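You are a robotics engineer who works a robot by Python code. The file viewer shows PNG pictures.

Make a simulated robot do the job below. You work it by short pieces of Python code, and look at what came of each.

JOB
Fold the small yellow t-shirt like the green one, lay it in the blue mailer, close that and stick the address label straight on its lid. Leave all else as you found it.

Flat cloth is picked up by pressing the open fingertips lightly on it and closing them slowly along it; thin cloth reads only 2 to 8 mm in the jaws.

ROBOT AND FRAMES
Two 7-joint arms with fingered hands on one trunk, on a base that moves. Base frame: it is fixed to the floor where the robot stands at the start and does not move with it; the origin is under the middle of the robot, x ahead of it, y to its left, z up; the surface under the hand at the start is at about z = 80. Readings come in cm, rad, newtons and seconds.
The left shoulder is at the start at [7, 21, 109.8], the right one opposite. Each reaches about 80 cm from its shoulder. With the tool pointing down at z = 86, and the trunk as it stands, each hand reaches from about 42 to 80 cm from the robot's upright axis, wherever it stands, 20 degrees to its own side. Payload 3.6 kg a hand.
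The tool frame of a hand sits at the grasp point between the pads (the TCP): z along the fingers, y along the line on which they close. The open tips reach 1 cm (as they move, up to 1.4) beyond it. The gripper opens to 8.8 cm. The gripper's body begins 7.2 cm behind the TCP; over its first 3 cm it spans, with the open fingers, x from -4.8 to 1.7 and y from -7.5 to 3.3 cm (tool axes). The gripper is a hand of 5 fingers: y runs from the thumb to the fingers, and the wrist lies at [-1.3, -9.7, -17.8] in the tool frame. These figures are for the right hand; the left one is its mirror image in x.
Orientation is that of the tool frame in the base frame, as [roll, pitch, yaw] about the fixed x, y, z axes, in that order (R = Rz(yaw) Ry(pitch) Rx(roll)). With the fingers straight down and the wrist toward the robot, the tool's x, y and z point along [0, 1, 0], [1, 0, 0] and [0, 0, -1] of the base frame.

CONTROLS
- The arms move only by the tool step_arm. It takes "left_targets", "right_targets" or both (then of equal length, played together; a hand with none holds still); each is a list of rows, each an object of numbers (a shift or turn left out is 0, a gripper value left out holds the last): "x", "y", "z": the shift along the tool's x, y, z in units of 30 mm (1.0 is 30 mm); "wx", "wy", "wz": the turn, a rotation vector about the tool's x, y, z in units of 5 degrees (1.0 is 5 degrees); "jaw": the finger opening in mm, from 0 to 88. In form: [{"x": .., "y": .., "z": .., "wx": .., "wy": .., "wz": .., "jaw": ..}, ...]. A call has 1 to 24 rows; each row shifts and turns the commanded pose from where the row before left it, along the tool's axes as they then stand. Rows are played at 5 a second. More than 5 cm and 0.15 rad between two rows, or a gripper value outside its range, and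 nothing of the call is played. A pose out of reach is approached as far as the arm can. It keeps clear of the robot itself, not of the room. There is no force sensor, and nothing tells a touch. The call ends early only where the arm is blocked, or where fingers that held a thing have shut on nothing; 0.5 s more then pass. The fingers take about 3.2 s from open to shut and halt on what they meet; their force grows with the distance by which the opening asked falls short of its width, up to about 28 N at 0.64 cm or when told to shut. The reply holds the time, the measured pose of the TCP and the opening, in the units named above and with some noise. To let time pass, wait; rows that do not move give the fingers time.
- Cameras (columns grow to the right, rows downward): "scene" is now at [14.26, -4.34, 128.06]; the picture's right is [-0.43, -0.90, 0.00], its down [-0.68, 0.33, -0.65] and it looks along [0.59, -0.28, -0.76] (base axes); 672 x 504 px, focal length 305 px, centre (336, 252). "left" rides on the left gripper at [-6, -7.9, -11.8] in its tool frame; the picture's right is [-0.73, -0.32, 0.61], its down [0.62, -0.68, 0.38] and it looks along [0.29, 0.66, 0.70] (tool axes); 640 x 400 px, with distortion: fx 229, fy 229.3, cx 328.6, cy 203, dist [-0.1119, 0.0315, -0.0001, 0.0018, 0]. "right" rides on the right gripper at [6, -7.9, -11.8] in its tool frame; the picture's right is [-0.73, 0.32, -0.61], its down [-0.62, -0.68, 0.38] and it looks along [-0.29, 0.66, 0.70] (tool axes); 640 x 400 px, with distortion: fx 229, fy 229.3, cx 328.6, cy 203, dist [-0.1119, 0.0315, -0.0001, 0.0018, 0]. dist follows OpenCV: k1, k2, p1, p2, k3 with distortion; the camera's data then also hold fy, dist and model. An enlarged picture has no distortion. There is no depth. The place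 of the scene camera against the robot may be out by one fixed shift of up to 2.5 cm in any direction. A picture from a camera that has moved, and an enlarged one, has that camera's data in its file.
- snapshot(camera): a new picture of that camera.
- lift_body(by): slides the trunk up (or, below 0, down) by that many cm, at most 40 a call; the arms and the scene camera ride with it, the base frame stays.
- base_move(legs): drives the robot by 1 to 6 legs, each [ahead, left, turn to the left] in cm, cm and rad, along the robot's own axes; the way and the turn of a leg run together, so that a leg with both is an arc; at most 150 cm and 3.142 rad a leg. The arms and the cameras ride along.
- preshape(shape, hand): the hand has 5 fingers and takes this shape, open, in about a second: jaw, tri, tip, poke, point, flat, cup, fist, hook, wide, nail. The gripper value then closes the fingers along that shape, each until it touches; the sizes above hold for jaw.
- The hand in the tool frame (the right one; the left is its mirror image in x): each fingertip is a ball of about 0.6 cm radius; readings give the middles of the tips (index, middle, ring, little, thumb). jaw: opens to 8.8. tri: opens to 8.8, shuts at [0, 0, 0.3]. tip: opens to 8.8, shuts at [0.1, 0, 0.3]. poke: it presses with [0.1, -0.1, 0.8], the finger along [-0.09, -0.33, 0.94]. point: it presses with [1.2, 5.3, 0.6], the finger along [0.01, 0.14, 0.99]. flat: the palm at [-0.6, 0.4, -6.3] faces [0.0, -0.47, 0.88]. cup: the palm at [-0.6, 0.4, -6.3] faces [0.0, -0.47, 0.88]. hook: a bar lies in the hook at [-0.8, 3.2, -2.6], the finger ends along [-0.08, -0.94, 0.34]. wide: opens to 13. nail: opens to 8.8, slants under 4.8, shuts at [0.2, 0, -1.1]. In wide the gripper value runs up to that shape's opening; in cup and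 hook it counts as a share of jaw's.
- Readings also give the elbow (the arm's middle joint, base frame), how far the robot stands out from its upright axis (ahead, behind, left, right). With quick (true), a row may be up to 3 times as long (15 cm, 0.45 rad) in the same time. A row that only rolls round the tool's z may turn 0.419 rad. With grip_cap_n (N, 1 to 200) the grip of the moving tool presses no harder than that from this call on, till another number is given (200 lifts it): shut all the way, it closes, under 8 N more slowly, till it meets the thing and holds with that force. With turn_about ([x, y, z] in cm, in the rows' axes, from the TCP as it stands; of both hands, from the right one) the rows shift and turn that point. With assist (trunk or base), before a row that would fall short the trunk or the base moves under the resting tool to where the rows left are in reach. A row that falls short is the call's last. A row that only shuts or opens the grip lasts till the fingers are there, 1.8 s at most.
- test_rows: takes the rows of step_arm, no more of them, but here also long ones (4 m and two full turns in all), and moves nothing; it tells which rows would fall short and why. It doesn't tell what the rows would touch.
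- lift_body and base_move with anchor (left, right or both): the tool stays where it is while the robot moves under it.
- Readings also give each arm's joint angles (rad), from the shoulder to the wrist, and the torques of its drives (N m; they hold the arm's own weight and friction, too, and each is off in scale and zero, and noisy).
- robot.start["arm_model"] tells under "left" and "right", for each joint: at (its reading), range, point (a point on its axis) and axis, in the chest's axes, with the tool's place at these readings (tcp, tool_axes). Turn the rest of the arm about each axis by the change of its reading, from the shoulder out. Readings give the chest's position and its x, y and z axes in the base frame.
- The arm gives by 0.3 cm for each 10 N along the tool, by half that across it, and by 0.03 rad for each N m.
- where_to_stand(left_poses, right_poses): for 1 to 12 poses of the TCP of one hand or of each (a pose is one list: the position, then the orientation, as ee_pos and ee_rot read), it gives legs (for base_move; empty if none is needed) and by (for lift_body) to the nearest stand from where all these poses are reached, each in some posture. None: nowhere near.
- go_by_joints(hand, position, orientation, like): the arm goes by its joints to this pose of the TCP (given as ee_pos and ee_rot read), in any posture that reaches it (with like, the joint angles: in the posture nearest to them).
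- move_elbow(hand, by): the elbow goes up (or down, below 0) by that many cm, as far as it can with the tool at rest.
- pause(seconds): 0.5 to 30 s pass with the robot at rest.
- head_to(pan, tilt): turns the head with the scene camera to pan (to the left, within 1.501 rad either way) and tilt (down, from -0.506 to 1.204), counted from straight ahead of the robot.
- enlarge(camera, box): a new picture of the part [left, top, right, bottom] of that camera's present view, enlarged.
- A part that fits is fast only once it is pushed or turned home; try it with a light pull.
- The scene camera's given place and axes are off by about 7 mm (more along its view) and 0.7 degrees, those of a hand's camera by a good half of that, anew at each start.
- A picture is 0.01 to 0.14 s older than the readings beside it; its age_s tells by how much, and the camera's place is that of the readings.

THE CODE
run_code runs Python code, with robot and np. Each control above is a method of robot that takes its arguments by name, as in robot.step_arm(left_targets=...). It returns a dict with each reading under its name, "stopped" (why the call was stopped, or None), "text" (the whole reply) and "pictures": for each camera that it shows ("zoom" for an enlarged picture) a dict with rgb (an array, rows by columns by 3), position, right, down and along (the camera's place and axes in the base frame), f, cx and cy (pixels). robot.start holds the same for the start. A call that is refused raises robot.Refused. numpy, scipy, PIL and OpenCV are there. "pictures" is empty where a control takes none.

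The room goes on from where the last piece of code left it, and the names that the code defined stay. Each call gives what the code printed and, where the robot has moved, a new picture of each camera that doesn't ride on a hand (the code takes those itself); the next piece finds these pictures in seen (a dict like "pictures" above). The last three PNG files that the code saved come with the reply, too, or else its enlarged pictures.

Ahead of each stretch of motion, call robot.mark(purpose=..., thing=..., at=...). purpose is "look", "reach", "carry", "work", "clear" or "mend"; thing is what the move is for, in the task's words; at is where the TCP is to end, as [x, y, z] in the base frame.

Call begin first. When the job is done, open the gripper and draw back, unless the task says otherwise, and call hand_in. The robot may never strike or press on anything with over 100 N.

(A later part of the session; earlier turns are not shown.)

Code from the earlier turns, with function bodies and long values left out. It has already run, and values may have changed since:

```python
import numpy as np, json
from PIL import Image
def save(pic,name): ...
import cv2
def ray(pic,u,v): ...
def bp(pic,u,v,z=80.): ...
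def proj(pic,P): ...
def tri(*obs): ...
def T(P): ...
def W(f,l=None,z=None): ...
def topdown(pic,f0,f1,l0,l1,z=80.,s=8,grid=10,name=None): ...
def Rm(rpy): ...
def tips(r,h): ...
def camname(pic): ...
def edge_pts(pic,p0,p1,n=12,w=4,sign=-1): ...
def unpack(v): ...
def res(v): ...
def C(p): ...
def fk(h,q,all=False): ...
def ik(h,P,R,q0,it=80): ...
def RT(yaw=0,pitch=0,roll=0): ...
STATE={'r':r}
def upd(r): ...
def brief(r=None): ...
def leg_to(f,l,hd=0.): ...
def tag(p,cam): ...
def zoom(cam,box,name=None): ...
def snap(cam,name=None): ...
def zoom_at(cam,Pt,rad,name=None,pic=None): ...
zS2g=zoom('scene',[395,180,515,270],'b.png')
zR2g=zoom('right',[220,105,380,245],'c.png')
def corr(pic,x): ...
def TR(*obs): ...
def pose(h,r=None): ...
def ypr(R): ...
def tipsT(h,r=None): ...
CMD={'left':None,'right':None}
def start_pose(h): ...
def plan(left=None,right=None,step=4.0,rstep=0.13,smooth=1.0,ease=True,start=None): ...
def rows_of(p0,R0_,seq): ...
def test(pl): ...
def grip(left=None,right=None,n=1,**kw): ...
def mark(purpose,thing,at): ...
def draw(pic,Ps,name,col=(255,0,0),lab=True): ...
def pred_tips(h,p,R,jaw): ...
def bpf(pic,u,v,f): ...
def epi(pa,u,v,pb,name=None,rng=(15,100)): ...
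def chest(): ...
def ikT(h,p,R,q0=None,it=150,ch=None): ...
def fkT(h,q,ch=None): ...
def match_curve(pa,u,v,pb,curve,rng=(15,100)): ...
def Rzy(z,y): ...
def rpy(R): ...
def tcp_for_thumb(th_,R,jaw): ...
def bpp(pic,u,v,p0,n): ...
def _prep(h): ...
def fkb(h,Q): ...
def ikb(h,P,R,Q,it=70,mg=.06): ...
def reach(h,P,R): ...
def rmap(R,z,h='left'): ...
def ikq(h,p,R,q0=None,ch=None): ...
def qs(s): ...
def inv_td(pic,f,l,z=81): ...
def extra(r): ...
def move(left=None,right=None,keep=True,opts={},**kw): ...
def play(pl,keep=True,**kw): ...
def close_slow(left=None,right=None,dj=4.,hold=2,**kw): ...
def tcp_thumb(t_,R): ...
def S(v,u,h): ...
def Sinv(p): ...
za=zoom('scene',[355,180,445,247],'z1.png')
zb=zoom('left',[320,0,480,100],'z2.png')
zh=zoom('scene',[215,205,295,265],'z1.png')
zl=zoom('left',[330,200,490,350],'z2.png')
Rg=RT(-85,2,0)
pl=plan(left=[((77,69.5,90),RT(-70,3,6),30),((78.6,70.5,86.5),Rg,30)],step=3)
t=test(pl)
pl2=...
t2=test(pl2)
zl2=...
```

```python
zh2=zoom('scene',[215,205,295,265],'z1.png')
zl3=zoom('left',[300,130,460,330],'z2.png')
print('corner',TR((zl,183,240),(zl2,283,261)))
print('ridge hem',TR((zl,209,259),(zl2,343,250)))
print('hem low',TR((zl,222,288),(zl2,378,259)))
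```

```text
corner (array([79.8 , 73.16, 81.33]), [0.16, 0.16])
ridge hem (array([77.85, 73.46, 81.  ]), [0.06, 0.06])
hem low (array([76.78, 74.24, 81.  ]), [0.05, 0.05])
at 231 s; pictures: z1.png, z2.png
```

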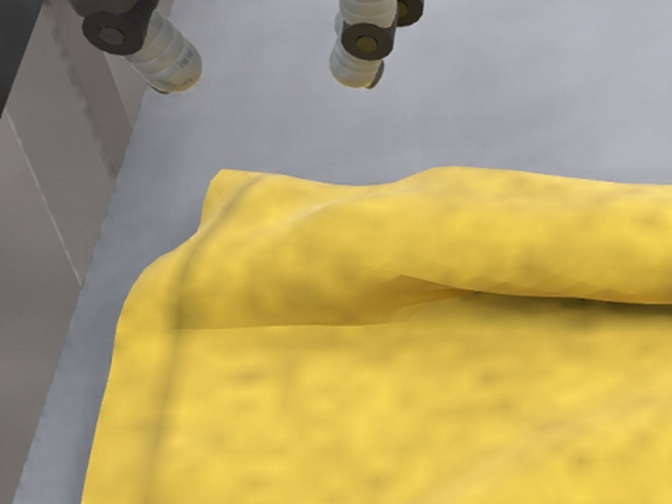

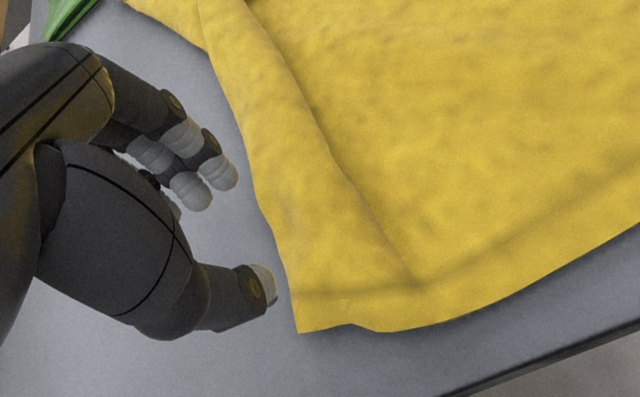

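```python
print('corner',TR((zh2,222,170),(zl3,298,334)))
print('notch',TR((zh2,198,232),(zl3,352,323)))
print('crease band',TR((zh2,178,328),(zl3,420,288)))
print('band at edge',TR((zh2,262,174),(zl3,290,290)))
hem=[(222,170),(210,182),(203,205),(198,232),(175,247),(150,264),(130,290),(117,328),(105,385),(92,450),(80,500)]
for (u,v) in [(320,330),(370,330),(385,333),(420,329),(460,318),(520,290),(600,245)]:
    print((u,v),match_curve(zl3,u,v,zh2,hem,rng=(10,40)))
edge=[(222,170),(262,174),(320,183),(370,185),(410,174),(440,166),(520,172),(600,182),(670,184)]
for (u,v) in [(286,265),(275,232),(258,205),(250,165),(238,130)]:
    print('edge',(u,v),match_curve(zl3,u,v,zh2,edge,rng=(10,40)))
zl4=zoom('left',[355,265,435,315],'z2.png')
```

```text
corner (array([79.87, 73.09, 81.21]), [0.1, 0.1])
notch (array([77.84, 73.42, 80.89]), [0.01, 0.01])
crease band (array([74.97, 73.34, 80.54]), [0.09, 0.09])
band at edge (array([79.16, 71.72, 81.85]), [0.2, 0.2])
(320, 330) (array([78.97, 73.28, 81.32]), array([208.21, 187.9 ]), np.float64(0.3))
(370, 330) (array([77.3 , 73.91, 80.88]), array([173.72, 247.87]), np.float64(0.4))
(385, 333) (array([76.82, 74.23, 80.99]), array([156.41, 259.64]), np.float64(0.6))
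(420, 329) (array([75.63, 74.59, 81.09]), array([129.67, 290.97]), np.float64(0.3))
(460, 318) (array([74.34, 74.72, 80.85]), array([115.15, 336.77]), np.float64(0.0))
(520, 290) (array([72.32, 74.65, 80.67]), array([101., 405.]), np.float64(0.6))
(600, 245) (array([69.75, 74.43, 80.73]), array([ 83.08, 487.18]), np.float64(0.4))
edge (286, 265) (array([79.57, 70.09, 80.83]), array([341.79, 183.87]), np.float64(0.2))
edge (275, 232) (array([79.33, 68.64, 81.24]), array([393.59, 178.51]), np.float64(0.5))
edge (258, 205) (array([79.66, 66.92, 81.26]), array([462.56, 167.69]), np.float64(0.3))
edge (250, 165) (array([79.3, 64.6, 81.3]), array([550.77, 175.85]), np.float64(0.5))
edge (238, 130) (array([79.42, 61.61, 80.86]), array([670., 184.]), np.float64(1.3))
at 231 s; pictures: z2.png
```

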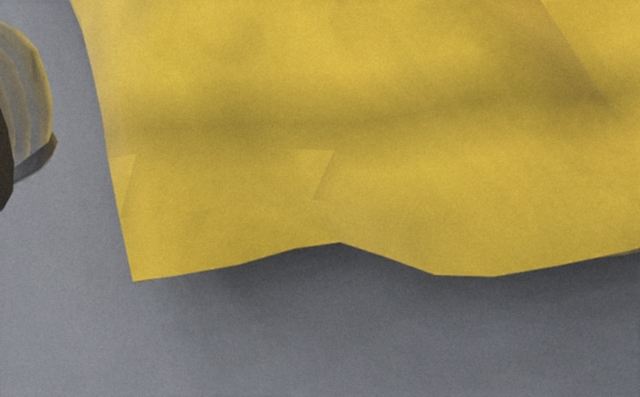

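```python
mark('reach','yellow t-shirt',(78.6,70.1,80.95))
move(left=[((78.6,70.1,82.5),Rg,30),((78.6,70.1,80.95),Rg,30)],step=[2.5,1.0])
brief(); print(tipsT('left'))
za1=zoom('left',[280,170,440,340],'z1.png')
close_slow(left=0)
brief(); print(tipsT('left'))
za2=zoom('left',[280,170,440,340],'z2.png')
zh3=zoom('scene',[205,190,315,272],'z3.png')
```

```text
left err=[-0.09  0.03  0.3 ] ang=0.2
t=232.9 stopped=None
 left: T=[78.51 70.13 81.25] grip=3.02 q=[ 1.46  0.62 -1.76  0.99  2.33 -1.07 -1.37] elbow=[ 51.32  88.24 106.2 ]
 right: T=[84.54 35.16 82.57] grip=0.0 q=[ 1.18  0.76 -1.39  1.45  1.11 -0.47 -0.48] elbow=[ 47.12  11.89 100.8 ]
 base f,l=[17.34 51.76] head-TH=-0.004 chest z=109.66 headpt=[0.0, 0.85]
[[78.14 67.99 80.84]
 [79.61 68.1  81.06]
 [81.   68.13 81.29]
 [82.34 68.17 82.46]
 [78.35 72.32 81.  ]]
closed None [('left', 0.38, [[-0.46, 0.85, 0.31], [0.99, 0.48, 0.11], [2.31, 0.23, 0.08], [3.48, 0.39, -1.04], [-0.04, 0.0, -0.08]])]
t=235.8 stopped=None
 left: T=[78.51 70.11 81.09] grip=0.38 q=[ 1.45  0.61 -1.76  0.99  2.33 -1.07 -1.38] elbow=[ 51.32  88.24 106.  ]
 right: T=[84.57 35.16 82.56] grip=0.0 q=[ 1.18  0.76 -1.39  1.45  1.11 -0.47 -0.48] elbow=[ 47.12  11.89 100.8 ]
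 base f,l=[17.34 51.76] head-TH=-0.004 chest z=109.65 headpt=[0.0, 0.85]
[[78.12 69.21 80.81]
 [79.53 69.71 81.  ]
 [80.83 70.08 81.02]
 [82.   70.06 82.15]
 [78.47 70.11 81.17]]
at 236 s; pictures: scene, z1.png, z2.png, z3.png
```

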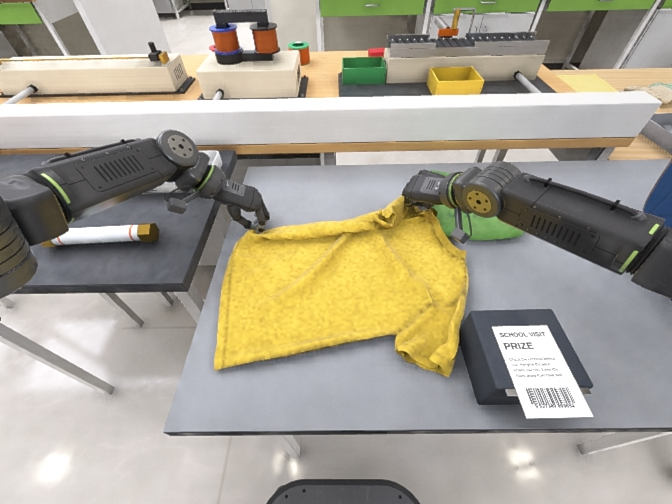

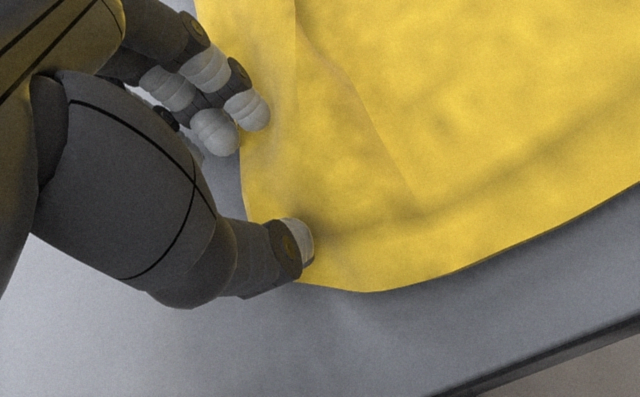

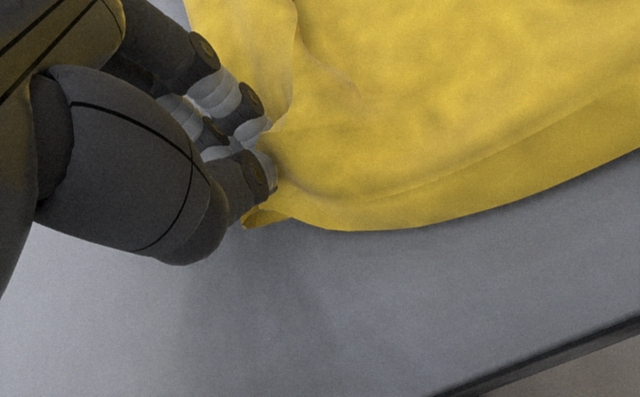

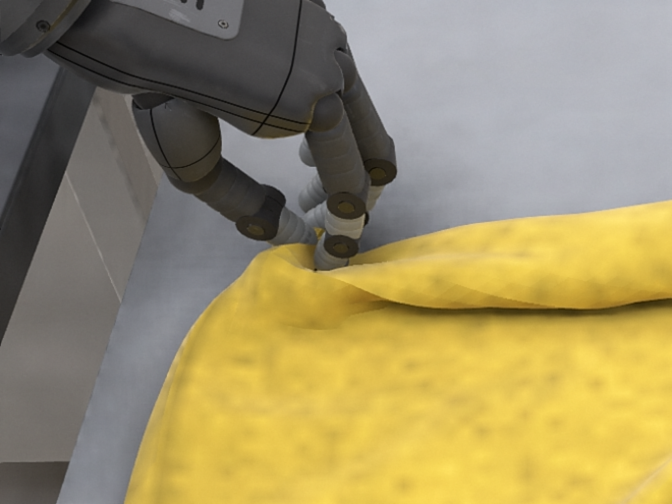

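```python
mark('work','yellow t-shirt',(69.5,71.5,83))
move(left=[((78.2,70.5,84),Rg,0),((76,71.3,87.5),RT(-85,12,0),0)],step=[1.5,2.0])
brief(); print(STATE['r']['left_fingertips'])
za2=zoom('left',[260,130,520,400],'z2.png')
zh3=zoom('scene',[195,170,345,282],'z3.png')
pr_=snap('right','r.png')
```

```text
left err=[-0.08  0.04 -0.03] ang=0.3
t=237.6 stopped=None
 left: T=[75.92 71.34 87.47] grip=0.32 q=[ 1.48  0.81 -1.64  1.21  2.4  -1.1  -1.35] elbow=[ 48.    93.19 107.4 ]
 right: T=[84.61 35.18 82.53] grip=0.0 q=[ 1.18  0.76 -1.39  1.45  1.11 -0.47 -0.48] elbow=[ 47.16  11.8  100.8 ]
 base f,l=[17.34 51.75] head-TH=-0.004 chest z=109.65 headpt=[0.0, 0.85]
[[-0.55, 0.95, 0.37], [0.99, 0.48, 0.11], [2.31, 0.23, 0.08], [3.48, 0.39, -1.04], [-0.04, 0.0, -0.08]]
at 238 s; pictures: scene, z2.png, z3.png, r.png
```

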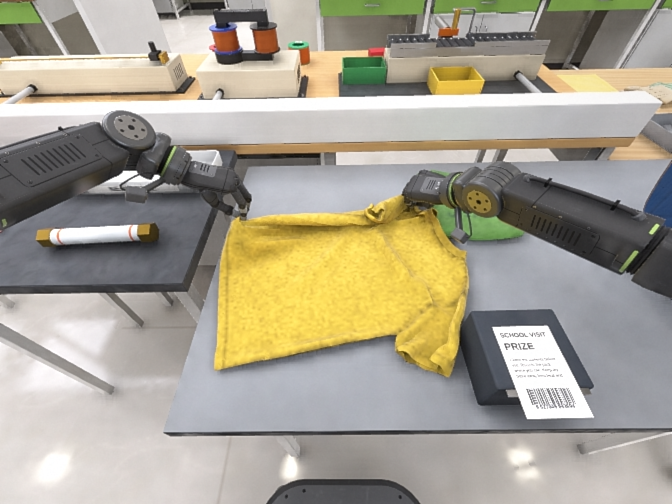

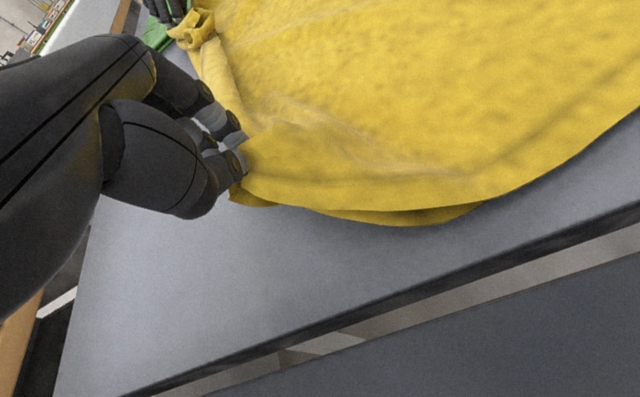

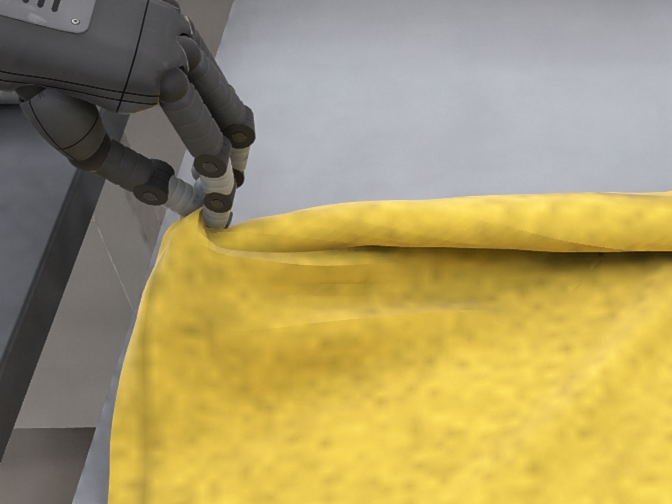

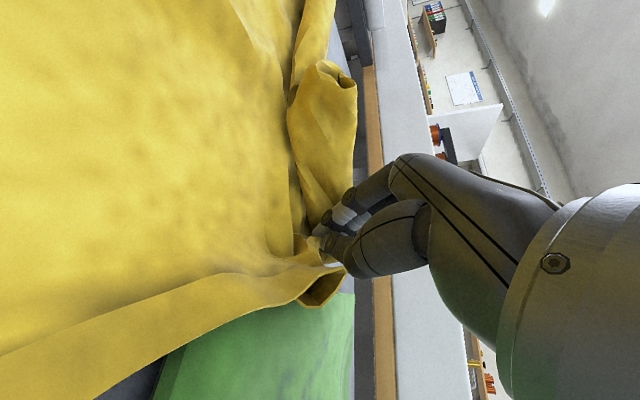

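```python
move(left=[((72.5,71.5,86.5),RT(-83,24,0),0),((70.0,71.5,84.2),RT(-80,33,0),0)],step=2.0)
brief(); print(STATE['r']['left_fingertips'])
pl_=snap('left','l.png'); za2=zoom('left',[230,130,550,400],'z2.png')
zs=zoom('scene',[200,170,500,395],'z1.png')
im=topdown(C(zs),40,95,20,80,z=80.8,s=14,grid=5,name='td.png')
```

```text
left err=[-0.1   0.08 -0.04] ang=0.1
t=239.5 stopped=None
 left: T=[69.9  71.58 84.16] grip=0.14 q=[ 1.03  1.04 -1.29  1.46  2.62 -0.95 -1.6 ] elbow=[ 40.68  97.93 101.1 ]
 right: T=[84.59 35.22 82.55] grip=0.0 q=[ 1.18  0.76 -1.39  1.45  1.12 -0.47 -0.48] elbow=[ 47.16  11.8  100.8 ]
 base f,l=[17.34 51.75] head-TH=-0.004 chest z=109.6 headpt=[0.0, 0.85]
[[-0.64, 0.86, 0.33], [0.82, 0.51, 0.18], [2.27, 0.12, 0.09], [3.47, 0.31, -0.99], [-0.03, 0.15, -0.12]]
at 240 s; pictures: scene, z2.png, z1.png, td.png
```

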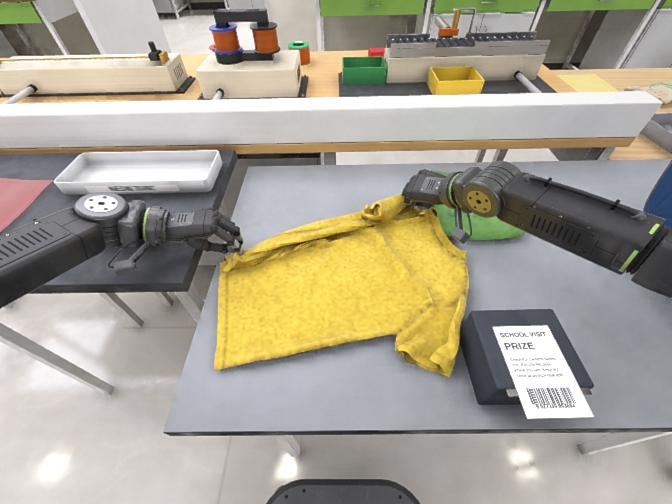

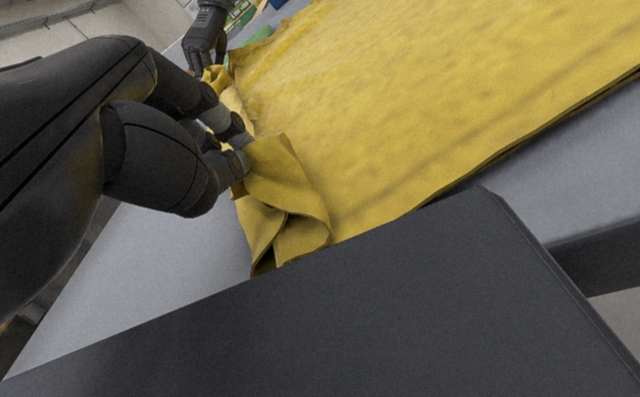

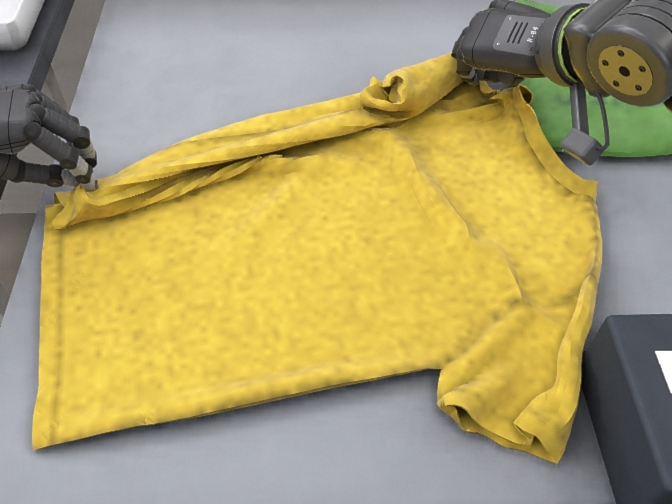

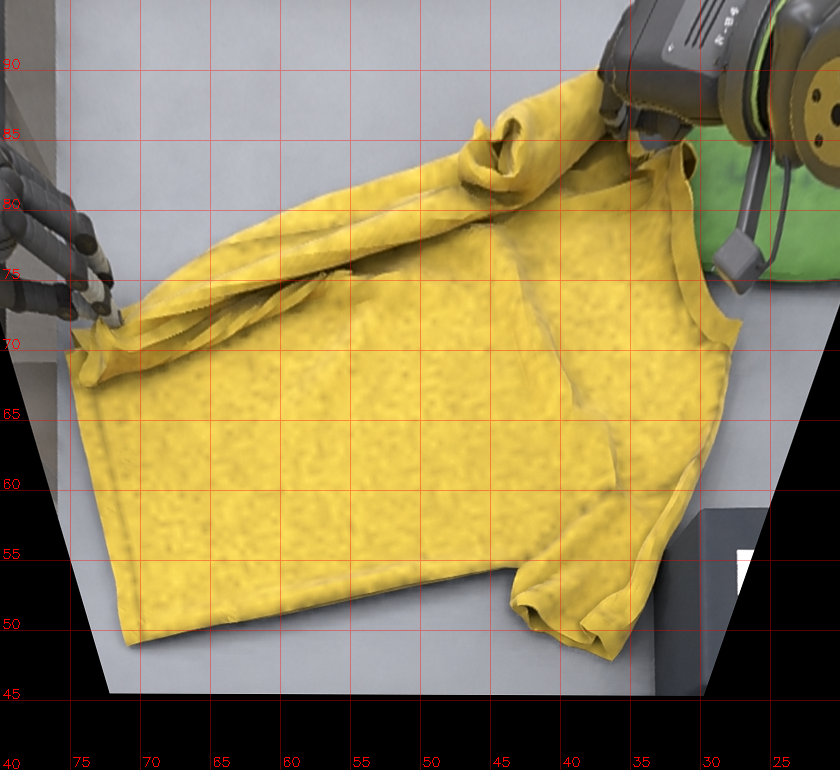

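```python
import glob
print('left cam',T(C(za2)['position']))
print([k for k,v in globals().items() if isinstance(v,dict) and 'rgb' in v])
print(sorted(glob.glob('*.png')))
p0=robot.start['pictures']['scene']
Image.fromarray(np.asarray(p0['rgb']).astype(np.uint8)).save('p0.png')
zz=zoom('left',[335,205,415,325],'z1.png')
zy=zoom('scene',[205,215,305,290],'z2.png')
```

```text
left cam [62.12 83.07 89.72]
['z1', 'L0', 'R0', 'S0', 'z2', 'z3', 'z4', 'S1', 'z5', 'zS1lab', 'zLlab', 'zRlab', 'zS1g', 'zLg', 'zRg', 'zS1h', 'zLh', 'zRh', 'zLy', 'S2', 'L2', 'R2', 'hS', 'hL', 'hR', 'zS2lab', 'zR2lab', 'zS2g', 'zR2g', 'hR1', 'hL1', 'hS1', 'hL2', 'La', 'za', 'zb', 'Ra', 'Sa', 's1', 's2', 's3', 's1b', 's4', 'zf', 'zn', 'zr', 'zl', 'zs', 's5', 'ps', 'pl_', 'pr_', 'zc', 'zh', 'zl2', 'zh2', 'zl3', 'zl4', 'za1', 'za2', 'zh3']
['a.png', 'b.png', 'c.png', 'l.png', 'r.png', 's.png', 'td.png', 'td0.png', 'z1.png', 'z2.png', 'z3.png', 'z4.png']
at 240 s; pictures: p0.png, z1.png, z2.png
```

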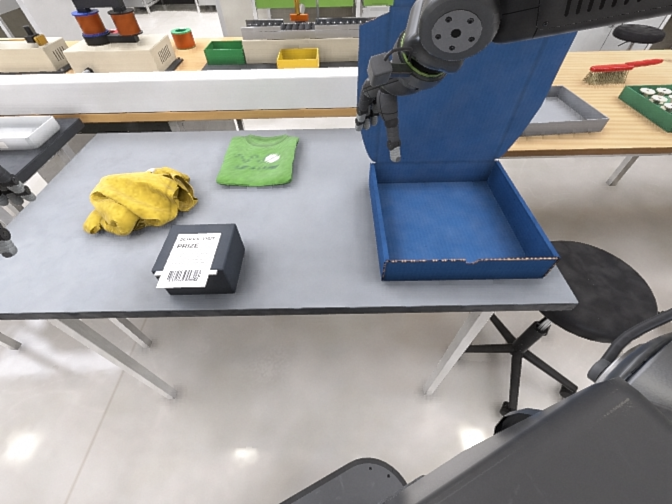

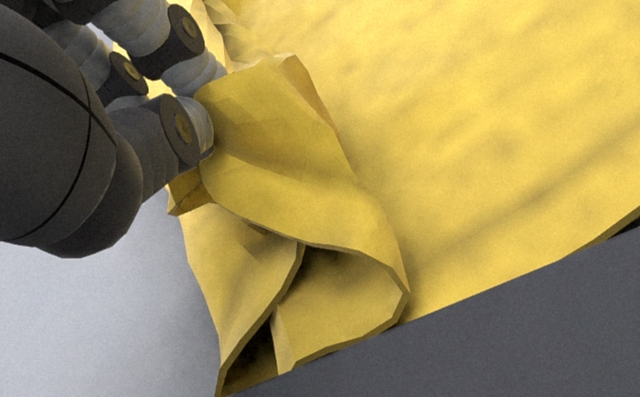

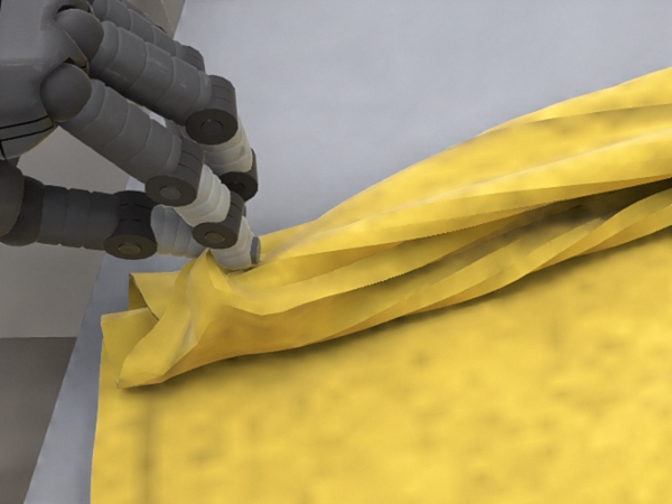

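```python
def bpl(pic,u,v,l):
    o,d=ray(C(pic),u,v); o=T(o); d=T(d); return o+d*(l-o[1])/d[1]
print(TR((zz,408,293),(zy,120,385)), TR((zz,220,392),(zy,130,273)), TR((zz,278,372),(zy,102,315)),TR((zz,303,247),(zy,160,320)))
for nm,pts,ls in [('top',[(215,205),(300,240),(365,255),(408,293),(395,318),(295,365),(278,372)],[72.5,73,73.3,73.7,74,75,75]),('bot',[(175,212),(215,205),(303,247),(270,310),(222,365),(220,392)],[72,72.5,73,74,74.5,74.8])]:
    P_=np.array([bpl(zz,u,v,l) for (u,v),l in zip(pts,ls)]); print(nm,P_,np.linalg.norm(np.diff(P_,axis=0),axis=1).sum())
zg=zoom_at('scene',(86,22,81.5),14,'z1.png')
Image.fromarray(np.asarray(zS2g['rgb']).astype(np.uint8)).save('z2.png')
Image.fromarray(np.asarray(zR2g['rgb']).astype(np.uint8)).save('z3.png')
```

```text
(array([67.38, 74.24, 80.84]), [0.04, 0.04]) (array([71.32, 74.85, 81.05]), [0.02, 0.02]) (array([69.64, 75.19, 81.29]), [0.09, 0.09]) (array([68.92, 73.2 , 81.76]), [0.01, 0.01])
top [[70.13 72.5  82.99]
 [68.99 73.   81.77]
 [68.04 73.3  81.1 ]
 [67.73 73.7  80.32]
 [68.1  74.   80.23]
 [69.51 75.   81.15]
 [69.89 75.   81.15]] 6.696606346381939
bot [[71.35 72.   83.  ]
 [70.13 72.5  82.99]
 [69.05 73.   81.6 ]
 [69.86 74.   81.5 ]
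 [71.16 74.5  81.27]
 [71.39 74.8  81.01]] 6.310740106092819
at 240 s; pictures: z1.png, z2.png, z3.png
```

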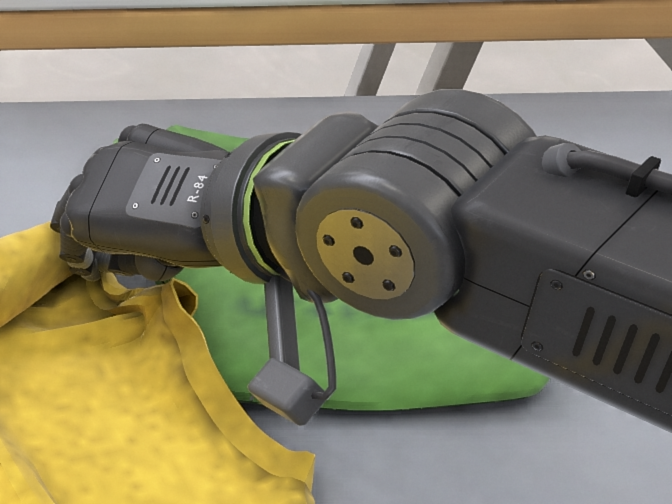

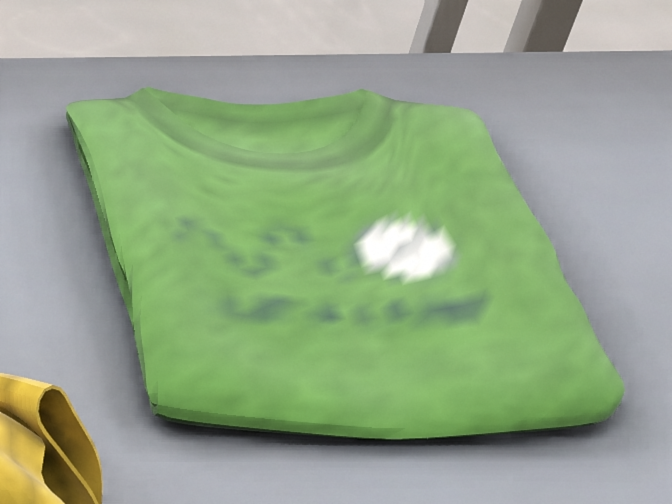

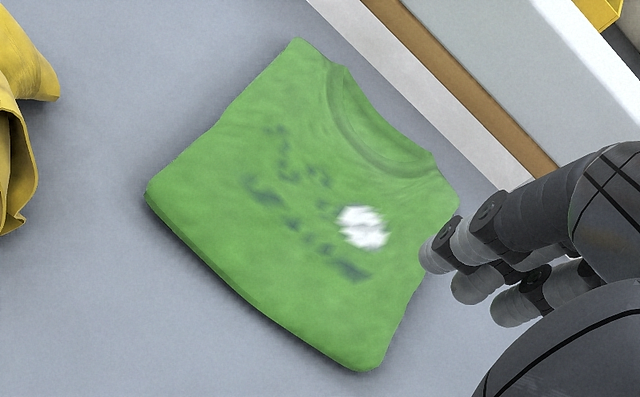

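```python
ims=[]
for k in ['Sa','s1','s2','s3','s4','s5']:
    im=topdown(C(globals()[k]),40,104,16,80,z=80.6,s=7,grid=10)
    im=np.ascontiguousarray(im); cv2.putText(im,k,(200,20),0,.7,(255,0,0),2); ims.append(im)
Image.fromarray(np.vstack([np.hstack(ims[:3]),np.hstack(ims[3:])])).save('z1.png')
Image.open('td0.png').save('z2.png')
zy2=zoom('scene',[205,300,415,385],'z3.png')
```

```text
at 240 s; pictures: z1.png, z2.png, z3.png
```

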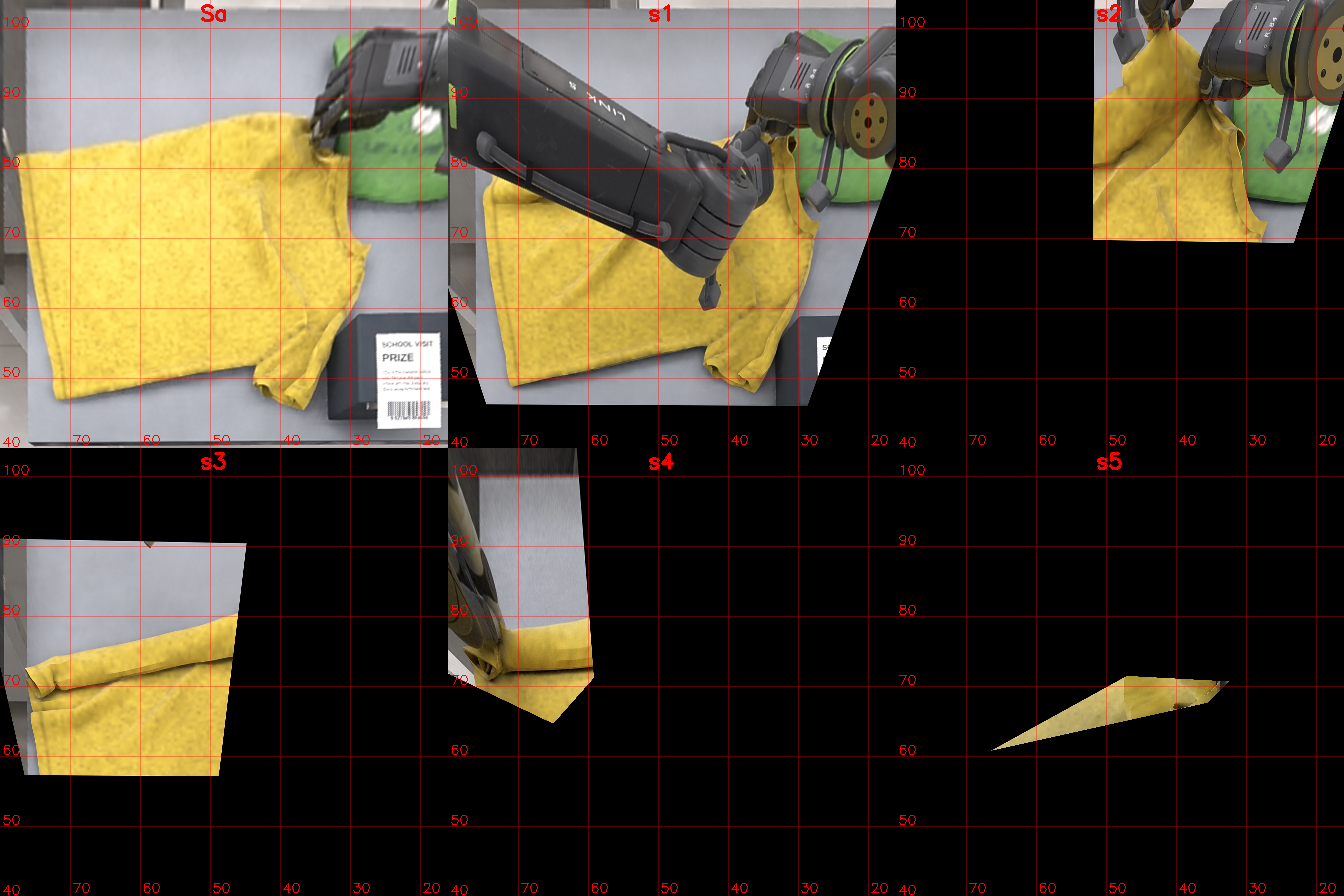

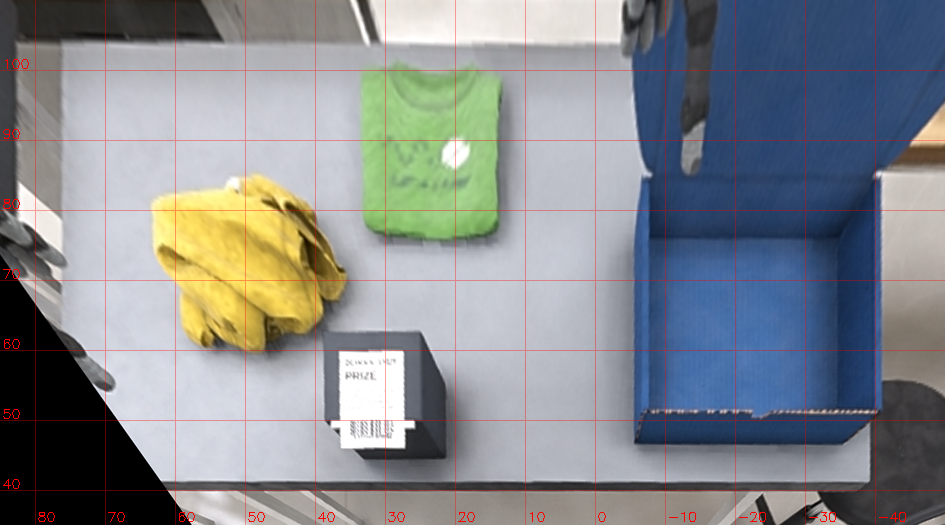

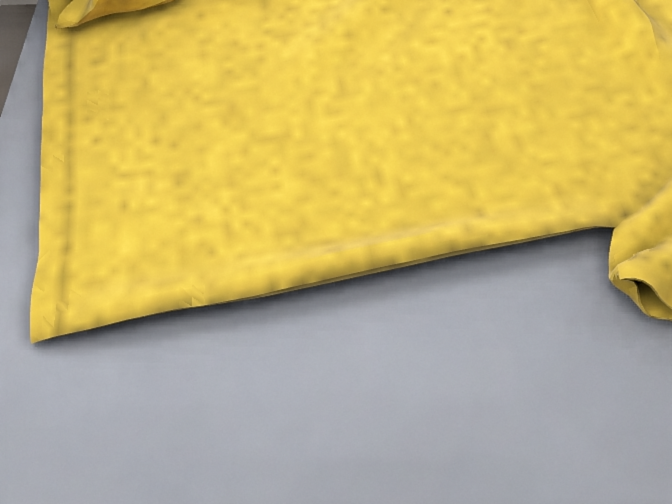

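```python
RR=CMD['right'][1]
mark('mend','yellow t-shirt',(80,41,91))
pl=plan(right=[((84.4,35.3,83.2),RR,22),((83.5,35.8,86.5),RR,34),((79.5,40,92),RT(45,15,-15),34)],step=[0.35,2,3])
t=test(pl); print(t['text'][:200])
if 'every row is in reach' in t['text']:
    play(pl); brief()
    pr_=snap('right','r.png'); zr=zoom_at('right',(80,42,83),9,'z2.png',pr_); za=zoom_at('scene',(80,42,83),8,'z1.png')
```

```text
every row is in reach
right fingertips at the last pose, as now bent (base frame): [[89.4, 3.0, 91.6], [89.8, 1.8, 91.9], [89.5, 0.1, 92.5], [89.6, -0.9, 93.8], [89.0, 2.3, 92.1]]
every row is in reach
right fingertips at the last pose, as now bent (base frame): [[89.4, 3.0, 91.6], [89.8, 1.8, 91.9], [89.5, 0.1, 92.5], [89.6, -0.9, 93.8], [89.0, 2.3, 92.1]]
 right err=[-0.01  0.04  0.01] ang=0.2
t=242.6 stopped=None
 left: T=[69.91 71.56 84.2 ] grip=0.04 q=[ 1.03  1.04 -1.29  1.46  2.62 -0.95 -1.6 ] elbow=[ 40.68  97.93 101.  ]
 right: T=[79.49 40.04 92.01] grip=3.26 q=[ 1.25  0.78 -1.24  1.77  0.94 -0.86  0.22] elbow=[ 47.33  11.21 103.  ]
 base f,l=[17.34 51.75] head-TH=-0.004 chest z=109.54 headpt=[0.0, 0.85]
at 243 s; pictures: scene, r.png, z2.png, z1.png
```

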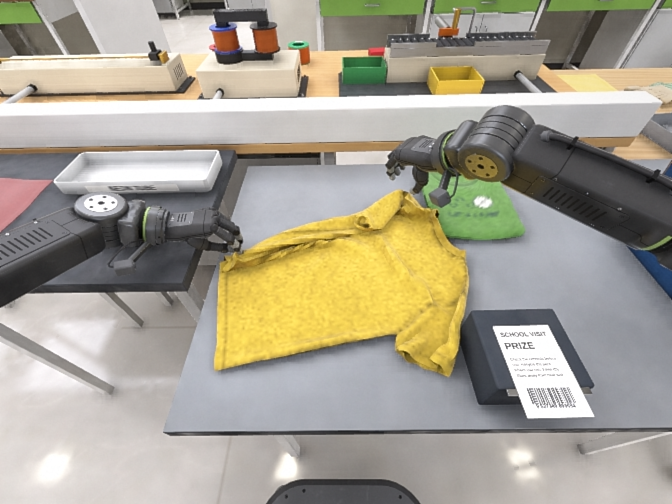

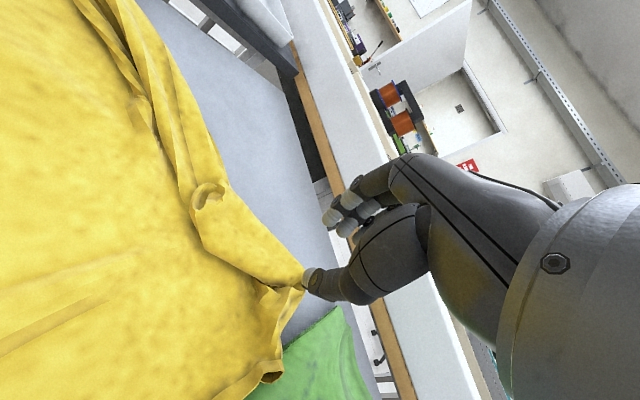

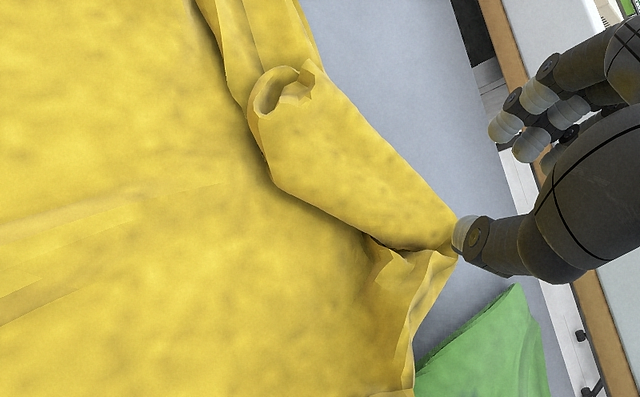

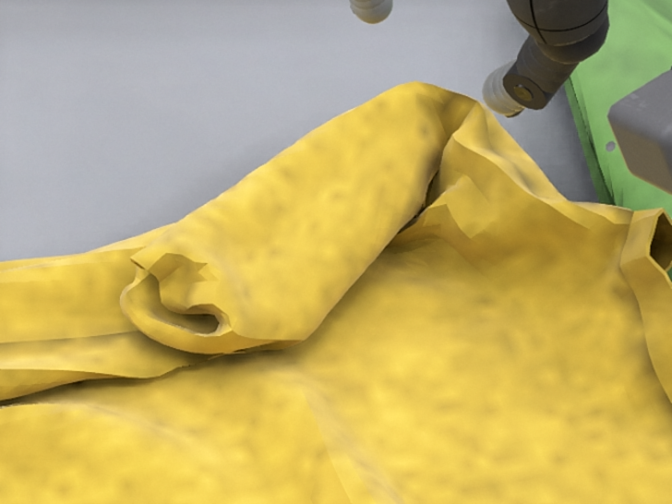

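```python
zr=zoom('right',[165,165,277,270],'z2.png'); za=zoom('scene',[345,195,405,240],'z1.png'); zl=zoom('left',[300,130,400,200],'z3.png')
```

```text
at 243 s; pictures: z2.png, z1.png, z3.png
```

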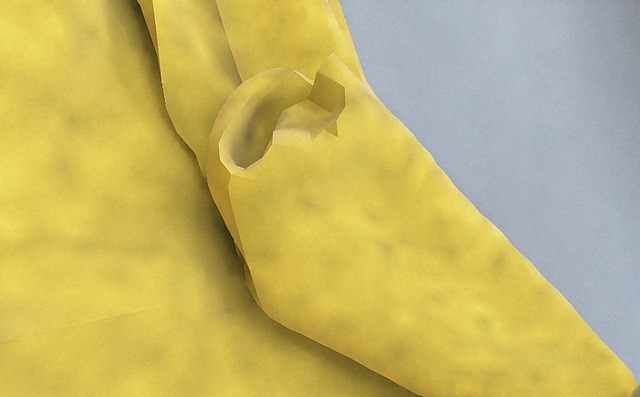

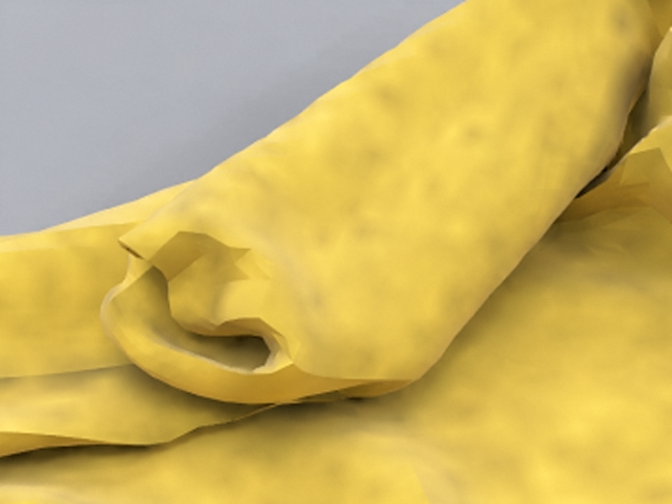

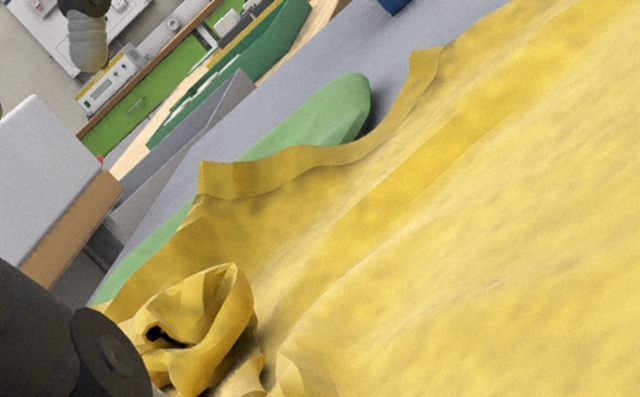

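```python
for nm,a,b in [('A',(120,240),(332,52)),('B',(103,305),(290,68)),('C',(185,375),(217,128)),('D',(275,370),(230,173)),('E',(420,378),(262,312)),('F',(172,315),(275,130)),('G',(250,250),(338,138)),('H',(180,232),(345,92))]:
    print(nm,TR((za,*a),(zr,*b)))
zs=zoom('scene',[200,170,500,395],'z1.png')
im=topdown(C(zs),40,95,20,80,z=80.8,s=14,grid=5,name='td.png')
```

```text
A (array([78.97, 48.69, 83.93]), [0.01, 0.01])
B (array([78.96, 48.97, 82.33]), [0.03, 0.03])
C (array([77.33, 47.44, 81.88]), [0.14, 0.14])
D (array([76.82, 45.92, 82.65]), [0.01, 0.01])
E (array([77.88, 43.05, 81.35]), [0.0, 0.0])
F (array([78.87, 47.58, 81.85]), [0.2, 0.2])
G (array([78.58, 46.34, 84.01]), [0.01, 0.01])
H (array([79.04, 47.59, 84.03]), [0.01, 0.01])
at 243 s; pictures: z1.png, td.png
```

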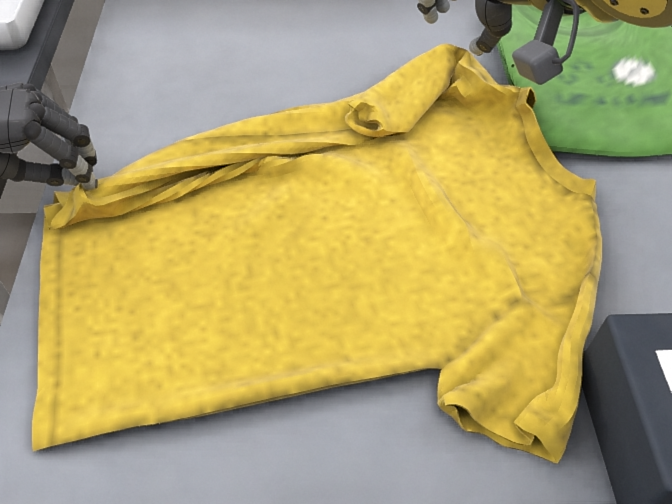

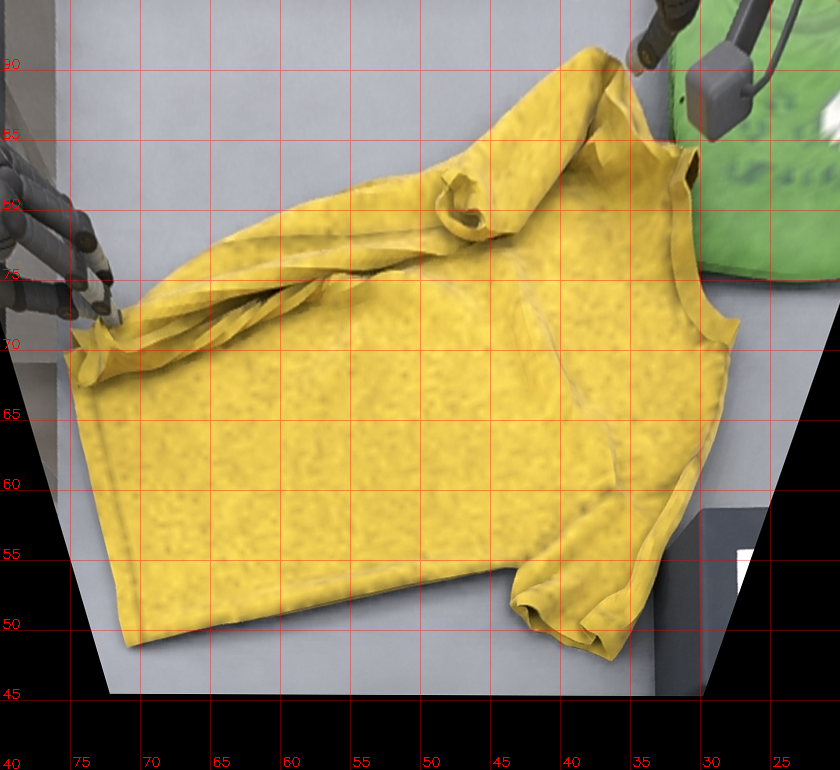

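```python
Rg=RT(12,5,0)
print(pred_tips('right',np.array([79.2,47.7,83.25]),Rg,30))
pl=plan(right=[((79.2,47.5,87.5),Rg,30),((79.2,47.7,83.25),Rg,30)],step=[3,1.6])
t=test(pl); print(t['text'][:200])
if 'every row is in reach' in t['text']:
    mark('reach','yellow t-shirt',(79.2,47.7,83.25))
    play(pl); brief()
    zr=zoom('right',[220,150,400,330],'z2.png'); za=zoom('scene',[330,180,420,248],'z1.png'); zl=zoom('left',[300,130,400,200],'z3.png')
```

```text
[[81.17 48.63 83.08]
 [81.46 47.26 83.08]
 [81.72 45.89 83.43]
 [77.18 47.27 82.77]]
every row is in reach
right fingertips at the last pose, as now bent (base frame): [[94.3, 9.3, 83.1], [94.0, 8.0, 83.2], [93.8, 6.6, 83.5], [93.5, 5.3, 84.5], [89.6, 9.9, 82.9]]
every row is in reach
right fingertips at the last pose, as now bent (base frame): [[94.3, 9.3, 83.1], [94.0, 8.0, 83.2], [93.8, 6.6, 83.5], [93.5, 5.3, 84.5], [89.6, 9.9, 82.9]]
 right err=[0.03 0.01 0.  ] ang=0.2
t=244.9 stopped=None
 left: T=[69.91 71.6  84.2 ] grip=0.04 q=[ 1.03  1.04 -1.29  1.46  2.62 -0.95 -1.6 ] elbow=[ 40.68  97.93 101.1 ]
 right: T=[79.23 47.71 83.25] grip=3.01 q=[ 1.14  0.44 -1.26  1.57  0.61 -1.19  0.92] elbow=[51.22 20.34 98.3 ]
 base f,l=[17.34 51.75] head-TH=-0.004 chest z=109.61 headpt=[0.0, 0.85]
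at 245 s; pictures: scene, z2.png, z1.png, z3.png
```

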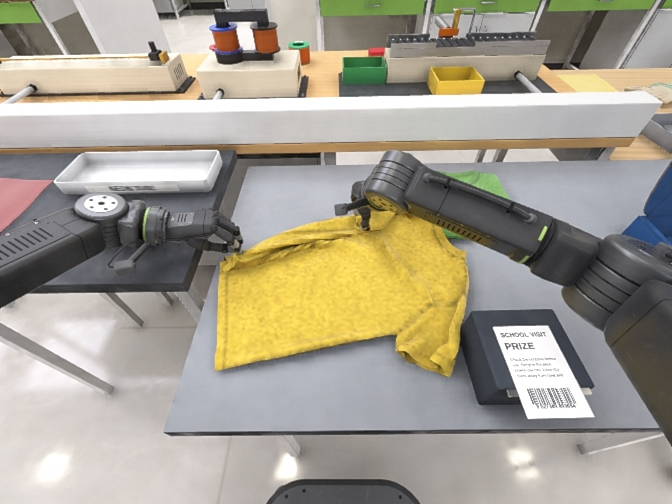

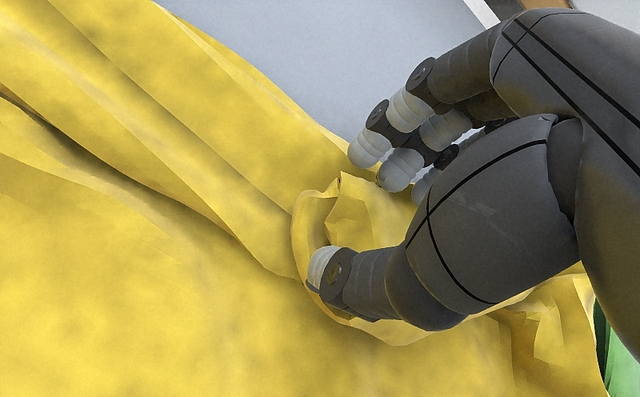

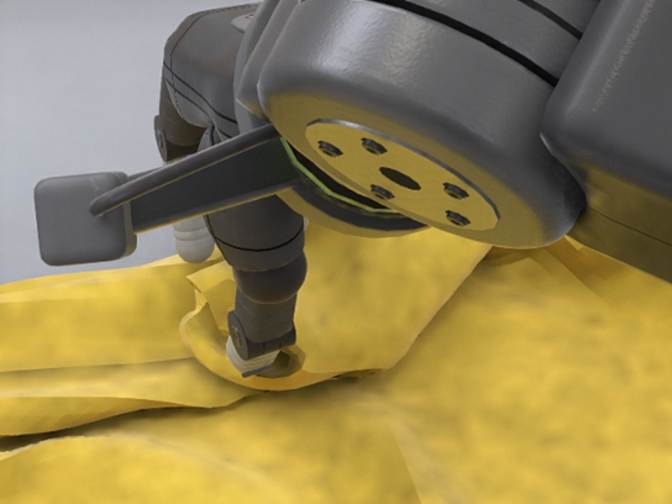

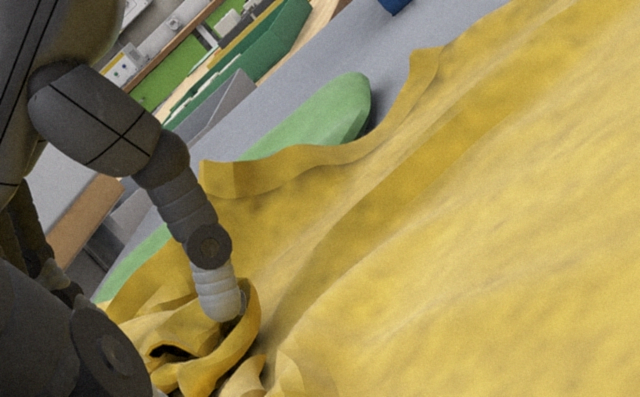

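```python
move(right=[((79.3,47.35,83.05),Rg,16)],step=0.2,smooth=0.5)
close_slow(right=0)
zr=zoom('right',[220,150,400,330],'z2.png')
pl=plan(left=[((70.3,72,88),RT(-83,25,0),0),((69,72.3,93.5),RT(-80,35,0),0)],right=[((79.5,45.5,90),RT(15,10,0),0),((77,43.5,100),RT(20,25,0),0)],step=2.5)
t=test(pl); print(t['text'][:600])
```

```text
right err=[-0.01 -0.03 -0.03] ang=0.3
closed None [('right', 0.05, [[0.64, 0.55, 0.28], [-0.93, 0.55, 0.24], [-2.31, 0.12, -0.05], [-3.64, 0.34, -0.98], [-0.09, 0.08, -0.03]])]
every row is in reach
left fingertips at the last pose, as now bent (base frame): [[92.2, 35.2, 93.7], [94.0, 35.2, 93.6], [95.3, 35.3, 93.4], [96.6, 35.4, 94.4], [93.1, 35.9, 93.6]]
right fingertips at the last pose, as now bent (base frame): [[88.9, 7.0, 100.0], [88.8, 5.5, 100.0], [88.1, 4.2, 100.1], [87.7, 2.9, 101.0], [88.3, 6.5, 100.1]]
every row is in reach
left fingertips at the last pose, as now bent (base frame): [[92.2, 35.2, 93.7], [94.0, 35.2, 93.6], [95.3, 35.3, 93.4], [96.6, 35.4, 94.4], [93.1, 35.9, 93.6]]
right fingertips at the last pose, as now bent (base frame): [[88.9, 7.0, 100.0], [88.8, 5.5, 100.0], [88.1, 4.2, 100.1], [87.7, 2.9, 101.0], [88.3, 6.5, 100.1]]
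at 248 s; pictures: scene, z2.png
```

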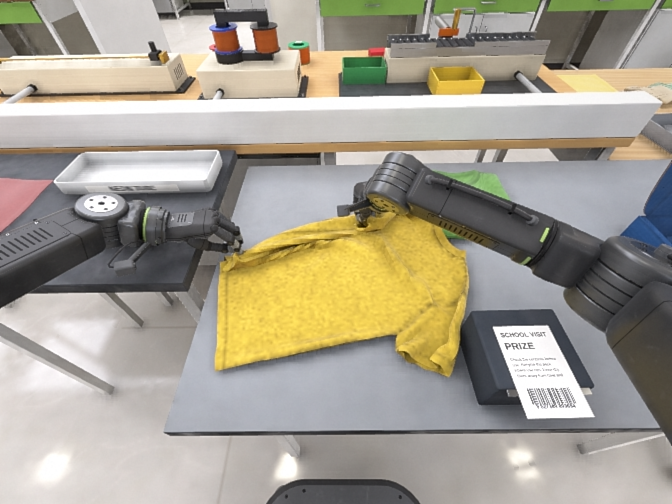

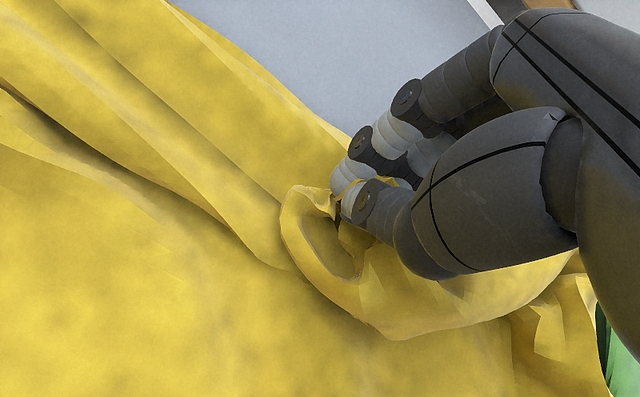

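```python
mark('work','yellow t-shirt',(77,43.5,100))
play(pl); brief(); print(STATE['r']['left_fingertips'],STATE['r']['right_fingertips'])
zs=zoom('scene',[190,120,510,360],'z1.png'); pl_=snap('left','l.png'); pr_=snap('right','r.png')
```

```text
left err=[-0.08  0.06 -0.03] ang=0.3
 right err=[-0.01 -0.03 -0.02] ang=0.1
t=250.2 stopped=None
 left: T=[68.92 72.36 93.47] grip=0.04 q=[ 1.1   1.14 -1.16  1.59  2.59 -1.   -1.38] elbow=[ 39.07  99.72 103.7 ]
 right: T=[76.99 43.47 99.98] grip=0.05 q=[ 1.24  0.73 -1.08  1.98  0.66 -1.14  0.86] elbow=[ 48.34  12.35 102.9 ]
 base f,l=[17.34 51.75] head-TH=-0.004 chest z=109.55 headpt=[0.0, 0.85]
[[-0.64, 0.86, 0.33], [1.01, 0.53, 0.18], [2.29, -0.01, 0.1], [3.44, 0.18, -1.03], [-0.03, 0.15, -0.12]] [[0.64, 0.55, 0.28], [-0.93, 0.55, 0.24], [-2.31, 0.12, -0.05], [-3.64, 0.34, -0.98], [-0.09, 0.08, -0.03]]
at 251 s; pictures: scene, z1.png, l.png, r.png
```

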